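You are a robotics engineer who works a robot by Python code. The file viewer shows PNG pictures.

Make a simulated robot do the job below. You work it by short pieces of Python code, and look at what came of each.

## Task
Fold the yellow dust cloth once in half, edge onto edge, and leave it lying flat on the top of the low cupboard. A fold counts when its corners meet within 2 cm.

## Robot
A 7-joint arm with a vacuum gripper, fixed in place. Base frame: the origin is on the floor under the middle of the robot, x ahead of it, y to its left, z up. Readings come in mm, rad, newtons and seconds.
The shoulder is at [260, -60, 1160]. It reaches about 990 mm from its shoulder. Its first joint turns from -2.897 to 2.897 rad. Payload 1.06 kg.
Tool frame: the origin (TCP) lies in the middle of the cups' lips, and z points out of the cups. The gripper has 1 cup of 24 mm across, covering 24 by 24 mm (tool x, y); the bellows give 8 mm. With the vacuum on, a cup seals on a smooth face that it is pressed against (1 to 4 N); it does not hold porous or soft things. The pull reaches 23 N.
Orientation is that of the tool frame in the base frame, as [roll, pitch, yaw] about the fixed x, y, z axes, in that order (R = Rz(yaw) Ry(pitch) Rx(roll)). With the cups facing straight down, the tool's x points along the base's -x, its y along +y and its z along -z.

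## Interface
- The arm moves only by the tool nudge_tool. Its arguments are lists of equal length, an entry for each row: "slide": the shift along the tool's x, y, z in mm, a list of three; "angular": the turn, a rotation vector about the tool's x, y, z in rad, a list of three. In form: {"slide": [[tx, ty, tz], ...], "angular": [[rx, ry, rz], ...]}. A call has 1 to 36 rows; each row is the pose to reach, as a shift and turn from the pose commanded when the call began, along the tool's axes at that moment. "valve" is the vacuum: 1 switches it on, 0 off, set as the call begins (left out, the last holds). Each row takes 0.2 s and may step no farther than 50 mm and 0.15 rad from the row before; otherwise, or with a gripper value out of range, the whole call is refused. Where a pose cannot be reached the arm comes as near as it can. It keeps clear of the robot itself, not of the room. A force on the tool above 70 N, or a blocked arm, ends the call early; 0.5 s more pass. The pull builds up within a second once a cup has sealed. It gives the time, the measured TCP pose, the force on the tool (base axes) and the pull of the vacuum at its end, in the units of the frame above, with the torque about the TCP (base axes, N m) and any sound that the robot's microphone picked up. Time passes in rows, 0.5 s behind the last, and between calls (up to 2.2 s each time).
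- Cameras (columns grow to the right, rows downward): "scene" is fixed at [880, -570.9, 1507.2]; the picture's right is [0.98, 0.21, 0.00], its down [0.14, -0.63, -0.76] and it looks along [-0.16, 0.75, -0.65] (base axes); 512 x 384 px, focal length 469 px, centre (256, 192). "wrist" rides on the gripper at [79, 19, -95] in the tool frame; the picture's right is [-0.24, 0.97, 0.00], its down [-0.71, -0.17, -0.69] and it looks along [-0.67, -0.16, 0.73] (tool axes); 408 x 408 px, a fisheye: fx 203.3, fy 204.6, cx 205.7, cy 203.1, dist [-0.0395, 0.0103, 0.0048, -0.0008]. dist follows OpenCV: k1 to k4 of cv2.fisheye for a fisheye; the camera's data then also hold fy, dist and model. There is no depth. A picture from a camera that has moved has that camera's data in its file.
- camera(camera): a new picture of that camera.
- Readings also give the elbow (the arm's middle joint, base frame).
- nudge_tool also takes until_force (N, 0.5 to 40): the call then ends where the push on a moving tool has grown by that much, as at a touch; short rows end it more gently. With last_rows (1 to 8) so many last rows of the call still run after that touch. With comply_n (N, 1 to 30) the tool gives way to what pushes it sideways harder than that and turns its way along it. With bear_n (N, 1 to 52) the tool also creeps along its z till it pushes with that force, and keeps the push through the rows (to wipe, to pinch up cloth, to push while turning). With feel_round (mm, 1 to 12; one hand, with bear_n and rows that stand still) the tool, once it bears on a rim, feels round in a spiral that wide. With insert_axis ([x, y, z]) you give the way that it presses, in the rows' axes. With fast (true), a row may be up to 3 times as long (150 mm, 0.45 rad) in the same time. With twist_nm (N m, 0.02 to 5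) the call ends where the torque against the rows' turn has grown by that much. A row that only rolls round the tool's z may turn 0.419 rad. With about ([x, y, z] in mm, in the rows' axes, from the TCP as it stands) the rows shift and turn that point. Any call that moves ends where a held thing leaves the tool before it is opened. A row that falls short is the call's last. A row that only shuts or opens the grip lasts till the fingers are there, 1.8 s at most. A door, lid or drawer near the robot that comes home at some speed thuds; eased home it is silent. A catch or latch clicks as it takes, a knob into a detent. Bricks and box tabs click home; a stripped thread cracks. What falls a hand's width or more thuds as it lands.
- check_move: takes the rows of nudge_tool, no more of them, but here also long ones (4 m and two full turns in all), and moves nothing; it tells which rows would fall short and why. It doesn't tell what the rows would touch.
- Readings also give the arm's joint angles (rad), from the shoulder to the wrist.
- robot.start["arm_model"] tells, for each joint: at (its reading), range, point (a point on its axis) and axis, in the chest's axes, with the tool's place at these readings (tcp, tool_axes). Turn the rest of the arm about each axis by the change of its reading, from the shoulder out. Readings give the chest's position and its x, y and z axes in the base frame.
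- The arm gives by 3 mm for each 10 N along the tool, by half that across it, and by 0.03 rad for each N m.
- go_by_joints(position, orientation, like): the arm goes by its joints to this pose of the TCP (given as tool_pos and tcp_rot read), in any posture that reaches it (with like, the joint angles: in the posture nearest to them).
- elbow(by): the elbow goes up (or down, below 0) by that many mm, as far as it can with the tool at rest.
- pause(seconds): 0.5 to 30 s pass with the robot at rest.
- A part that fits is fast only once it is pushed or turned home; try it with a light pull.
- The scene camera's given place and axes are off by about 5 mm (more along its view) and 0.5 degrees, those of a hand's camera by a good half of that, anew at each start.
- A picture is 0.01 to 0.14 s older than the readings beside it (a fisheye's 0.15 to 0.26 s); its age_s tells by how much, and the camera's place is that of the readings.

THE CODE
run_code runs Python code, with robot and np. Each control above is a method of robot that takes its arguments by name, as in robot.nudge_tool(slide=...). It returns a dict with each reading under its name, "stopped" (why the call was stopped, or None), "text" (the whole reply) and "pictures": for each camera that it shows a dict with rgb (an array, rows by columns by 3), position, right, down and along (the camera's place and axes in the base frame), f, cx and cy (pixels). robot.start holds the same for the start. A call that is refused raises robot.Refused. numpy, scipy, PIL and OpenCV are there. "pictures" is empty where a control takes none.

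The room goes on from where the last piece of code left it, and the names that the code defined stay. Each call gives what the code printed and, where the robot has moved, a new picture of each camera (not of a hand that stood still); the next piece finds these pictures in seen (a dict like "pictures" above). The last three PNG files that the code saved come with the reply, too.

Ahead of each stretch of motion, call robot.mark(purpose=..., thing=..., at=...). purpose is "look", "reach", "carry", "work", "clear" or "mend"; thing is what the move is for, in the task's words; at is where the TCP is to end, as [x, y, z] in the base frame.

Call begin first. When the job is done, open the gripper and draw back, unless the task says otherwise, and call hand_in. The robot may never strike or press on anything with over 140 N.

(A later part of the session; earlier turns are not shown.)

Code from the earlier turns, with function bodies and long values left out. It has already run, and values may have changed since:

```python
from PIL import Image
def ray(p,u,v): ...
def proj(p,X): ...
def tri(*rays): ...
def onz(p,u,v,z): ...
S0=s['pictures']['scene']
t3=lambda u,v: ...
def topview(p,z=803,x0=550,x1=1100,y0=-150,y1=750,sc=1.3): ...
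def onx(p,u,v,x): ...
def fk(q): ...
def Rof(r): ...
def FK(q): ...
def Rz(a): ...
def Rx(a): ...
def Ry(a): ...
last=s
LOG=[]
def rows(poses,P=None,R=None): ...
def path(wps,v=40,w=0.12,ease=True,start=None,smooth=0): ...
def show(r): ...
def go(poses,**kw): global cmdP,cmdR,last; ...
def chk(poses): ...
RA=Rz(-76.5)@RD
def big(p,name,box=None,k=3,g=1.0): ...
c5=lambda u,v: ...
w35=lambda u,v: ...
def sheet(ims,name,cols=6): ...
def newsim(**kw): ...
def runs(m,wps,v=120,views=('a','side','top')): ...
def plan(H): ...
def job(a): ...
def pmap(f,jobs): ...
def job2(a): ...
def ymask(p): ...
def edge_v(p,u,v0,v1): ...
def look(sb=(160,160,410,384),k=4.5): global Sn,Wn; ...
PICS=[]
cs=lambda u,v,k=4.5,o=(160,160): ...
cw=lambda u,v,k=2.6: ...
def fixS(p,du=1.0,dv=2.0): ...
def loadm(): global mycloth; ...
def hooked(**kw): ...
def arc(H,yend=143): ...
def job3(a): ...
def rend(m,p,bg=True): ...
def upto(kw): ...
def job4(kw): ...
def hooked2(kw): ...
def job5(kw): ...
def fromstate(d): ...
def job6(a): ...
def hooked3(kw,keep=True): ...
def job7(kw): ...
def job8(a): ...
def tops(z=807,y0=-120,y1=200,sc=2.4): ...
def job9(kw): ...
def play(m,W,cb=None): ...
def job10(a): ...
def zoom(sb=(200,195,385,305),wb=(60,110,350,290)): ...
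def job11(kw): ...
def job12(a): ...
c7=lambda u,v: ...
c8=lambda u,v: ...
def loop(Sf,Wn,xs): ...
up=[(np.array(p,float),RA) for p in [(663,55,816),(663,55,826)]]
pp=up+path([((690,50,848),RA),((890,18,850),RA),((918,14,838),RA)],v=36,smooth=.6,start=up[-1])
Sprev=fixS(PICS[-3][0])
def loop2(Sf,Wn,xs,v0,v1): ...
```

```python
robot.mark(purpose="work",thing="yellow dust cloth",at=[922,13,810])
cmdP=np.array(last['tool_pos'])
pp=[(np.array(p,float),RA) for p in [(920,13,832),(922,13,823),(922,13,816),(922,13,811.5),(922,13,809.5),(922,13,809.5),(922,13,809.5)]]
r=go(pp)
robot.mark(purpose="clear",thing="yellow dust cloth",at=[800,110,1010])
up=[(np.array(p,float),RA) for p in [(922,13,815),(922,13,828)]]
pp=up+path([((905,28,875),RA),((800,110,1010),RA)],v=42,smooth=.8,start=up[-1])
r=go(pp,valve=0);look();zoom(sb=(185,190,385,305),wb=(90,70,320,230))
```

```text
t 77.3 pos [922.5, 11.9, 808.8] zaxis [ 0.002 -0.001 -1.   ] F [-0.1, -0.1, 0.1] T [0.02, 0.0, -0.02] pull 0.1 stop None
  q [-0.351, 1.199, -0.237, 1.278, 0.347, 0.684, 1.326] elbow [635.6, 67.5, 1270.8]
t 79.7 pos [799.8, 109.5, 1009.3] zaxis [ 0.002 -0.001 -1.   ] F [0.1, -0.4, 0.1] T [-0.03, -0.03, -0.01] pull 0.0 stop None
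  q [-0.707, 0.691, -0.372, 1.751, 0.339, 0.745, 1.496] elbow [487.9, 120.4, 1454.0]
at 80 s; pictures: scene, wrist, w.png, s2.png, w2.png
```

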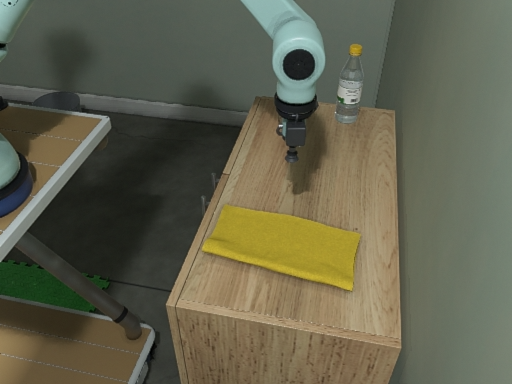

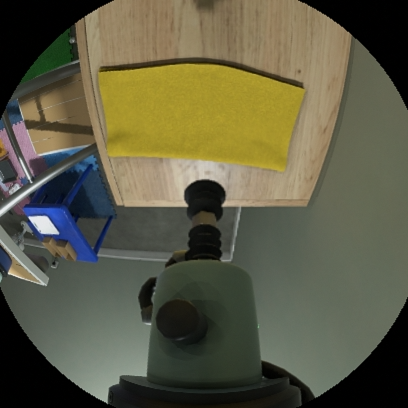

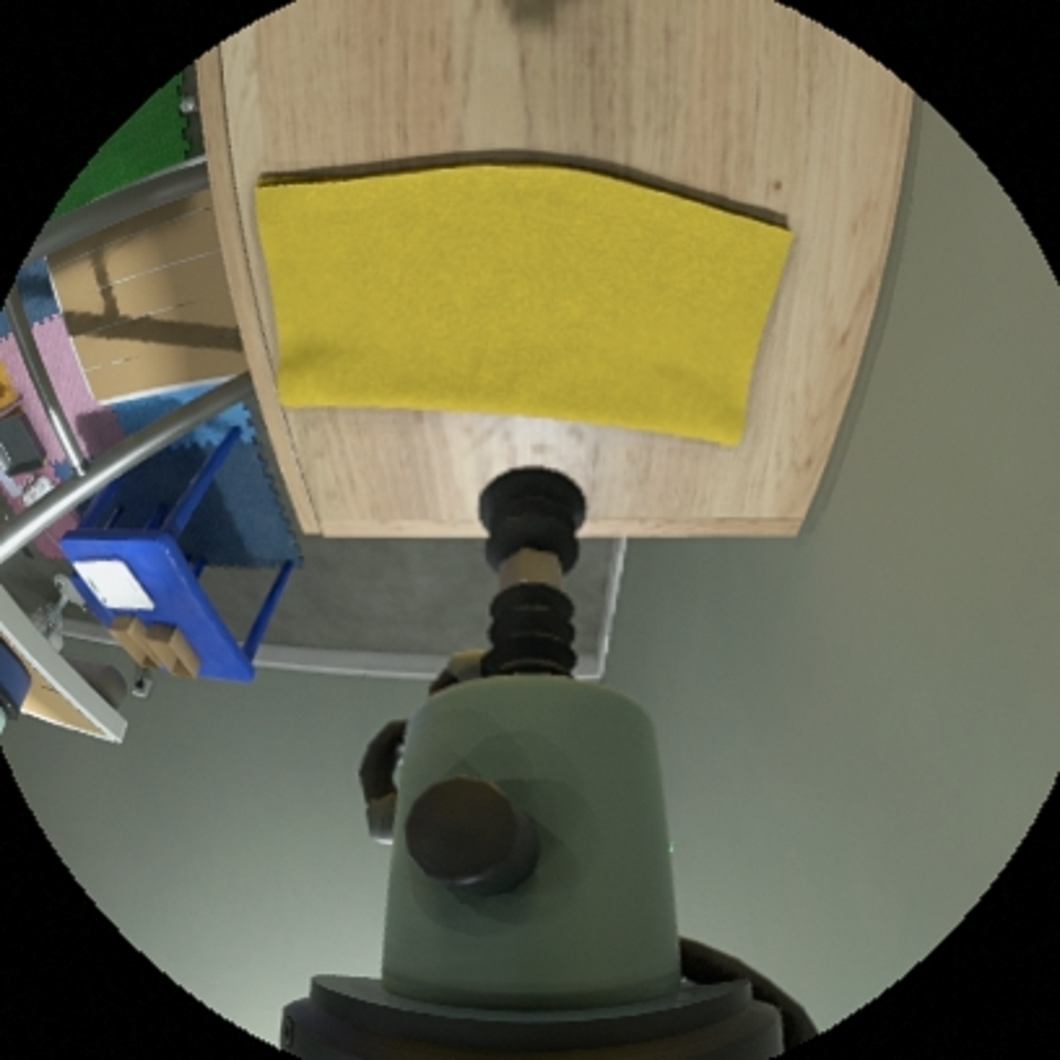

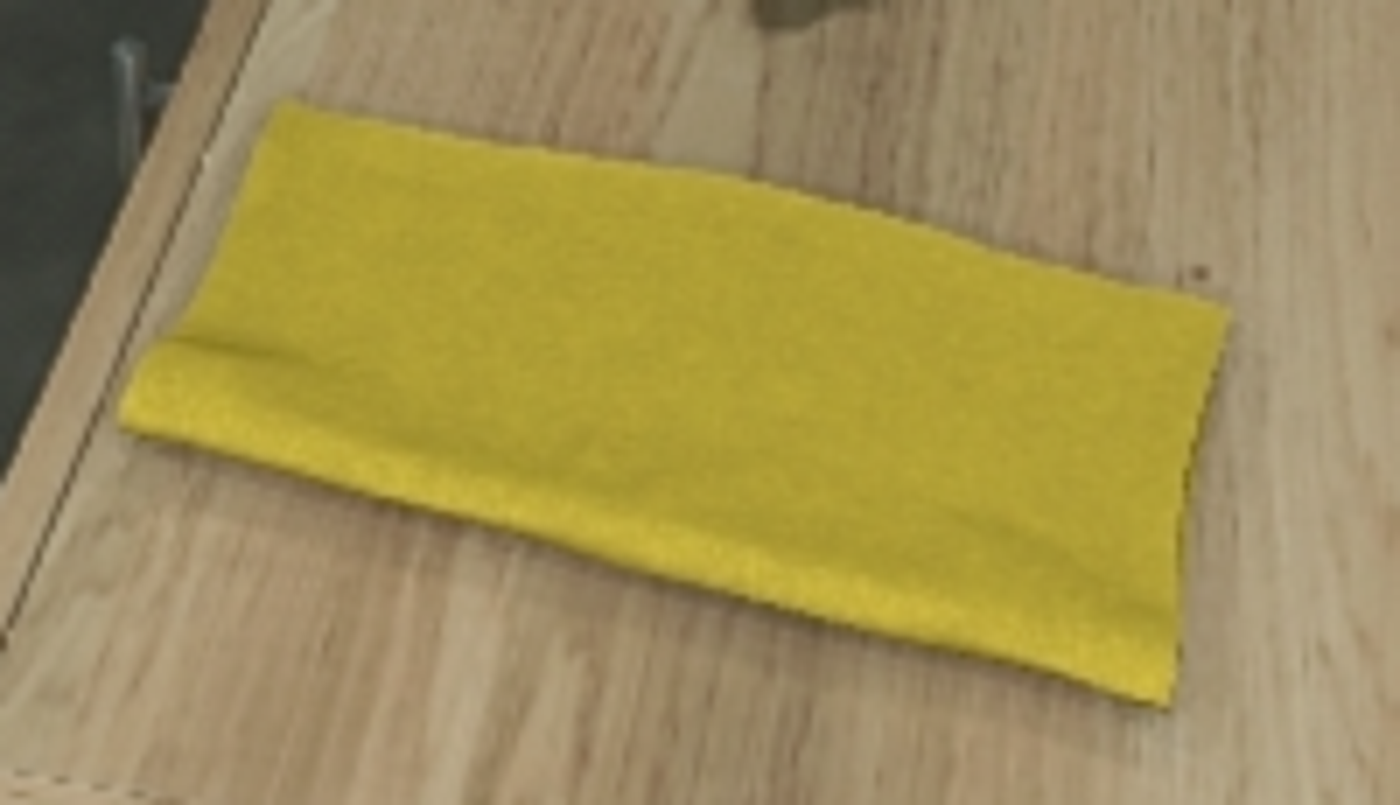

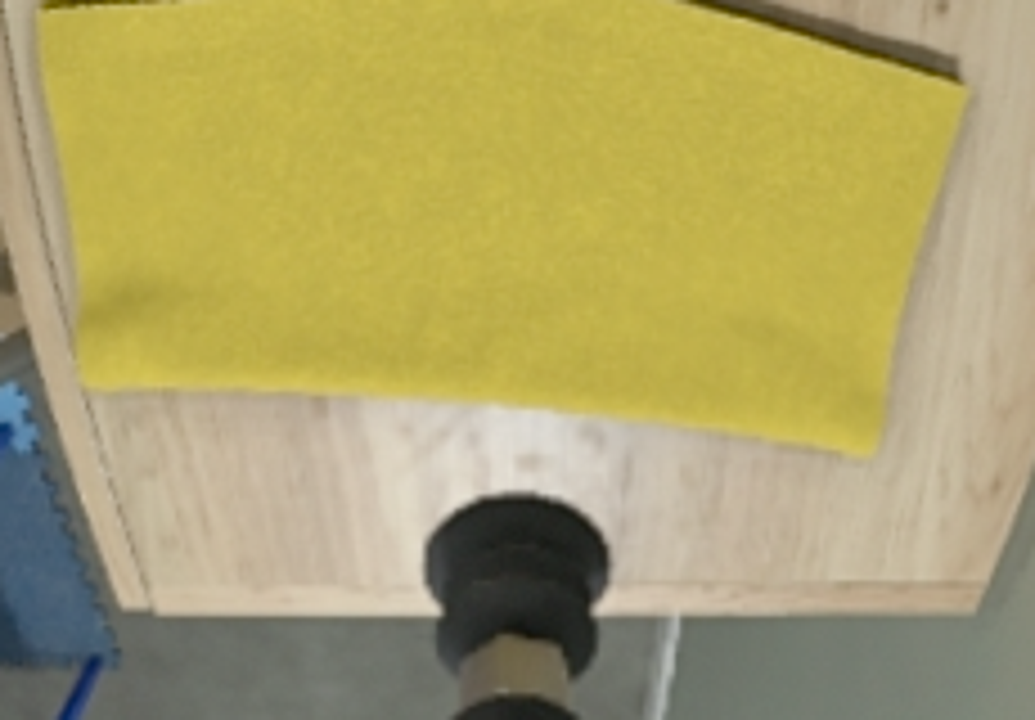

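```python
Sf=fixS(Sn)
TL=tri(ray(Wn,*cw(256,187)),ray(Sf,*c8(280,102)))[0];TR=tri(ray(Wn,*cw(793,232)),ray(Sf,*c8(1231,308)))[0]
print('top corners',TL,TR,'edge',np.linalg.norm(TL-TR).round(1))
print('crease ends',onz(Sf,*c8(121,425),808).round(),onz(Sf,*c8(1170,708),808).round())
a=Image.fromarray(Wn['rgb']).crop((85,55,135,95)).resize((700,560),Image.BICUBIC);b=Image.fromarray(Wn['rgb']).crop((270,65,320,105)).resize((700,560),Image.BICUBIC)
Image.fromarray((255*(np.hstack([a,b])/255.)**.6).astype(np.uint8)).save('corners.png')
Image.fromarray(topview(Wn,z=809,x0=590,x1=1040,y0=-60,y1=230,sc=3)).save('top.png')
ims=[np.array(Image.fromarray(p['rgb']).crop((260,30,380,140)).resize((480,440),Image.BICUBIC)) for p in (S0,PICS[-4][0],Sn)]
Image.fromarray(np.hstack(ims)).save('things.png')
print('largest force read',max(np.linalg.norm(r['ft_force']) for r in LOG).round(1),[l for r in LOG for l in r['text'].split('\n') if 'sound' in l or 'thud' in l])
```

```text
top corners [643.3 181.1 806.2] [950.9 150.4 803.8] edge 309.1
crease ends [642.  32. 808.] [941.  -6. 808.]
largest force read 5.3 []
at 80 s; pictures: corners.png, top.png, things.png
```

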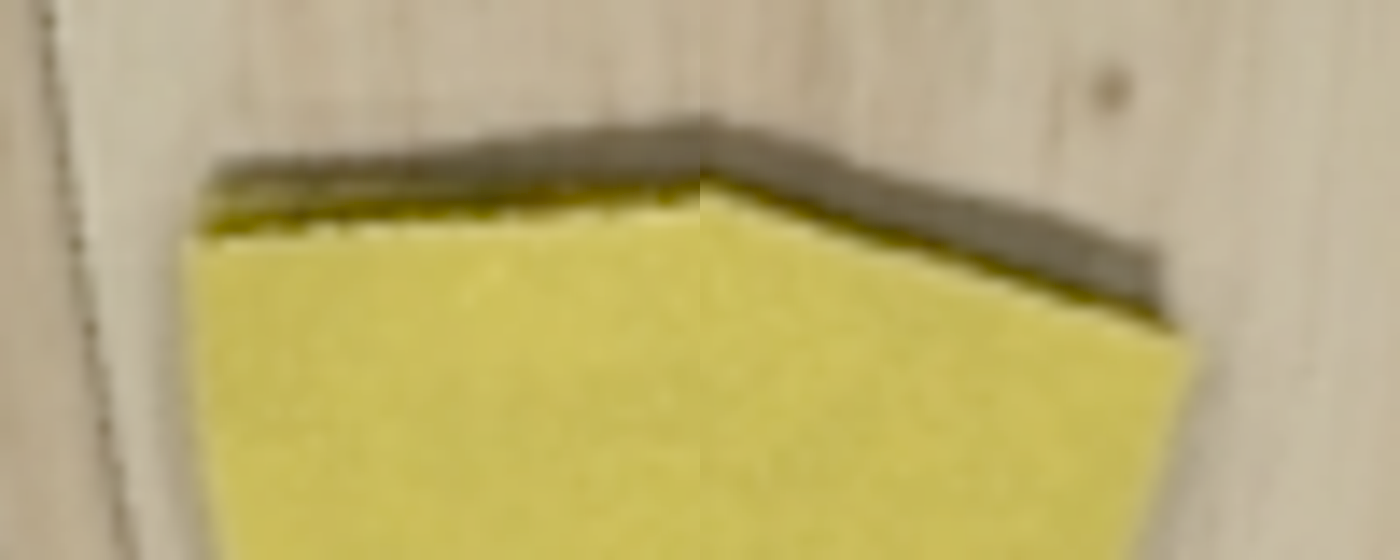

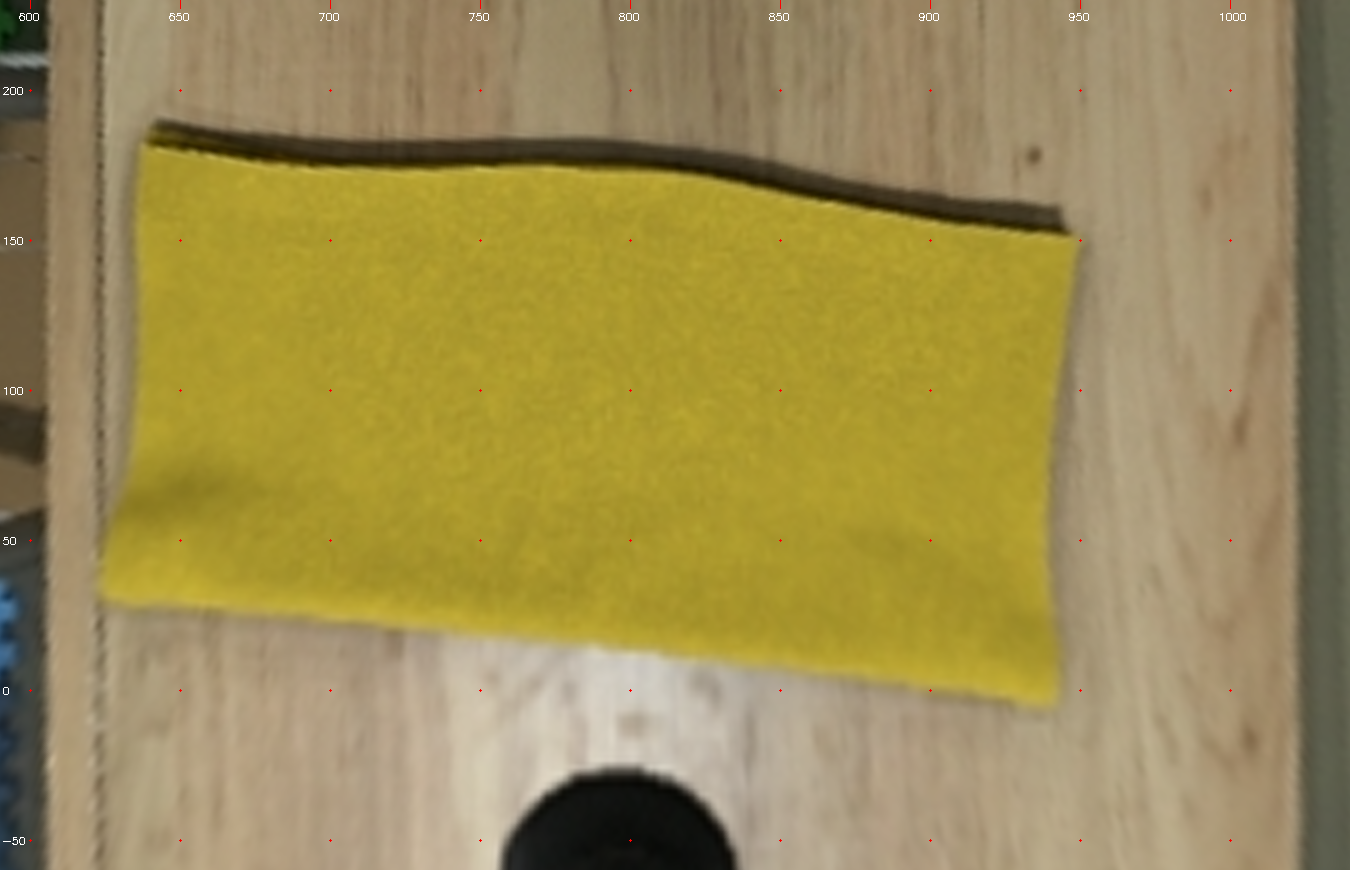

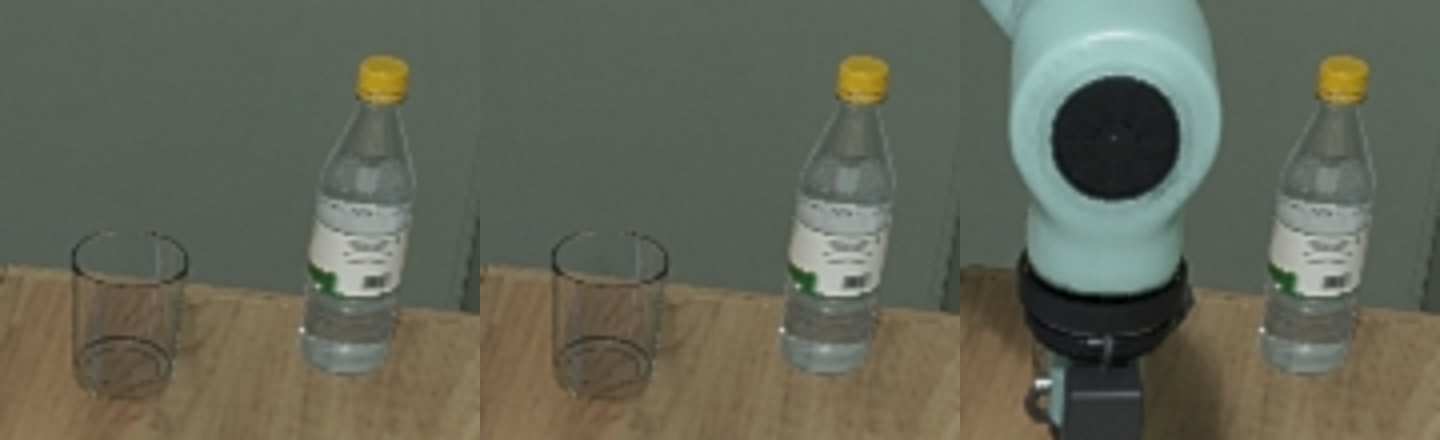

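Request:
hand_in()

```text
Handed in.
```

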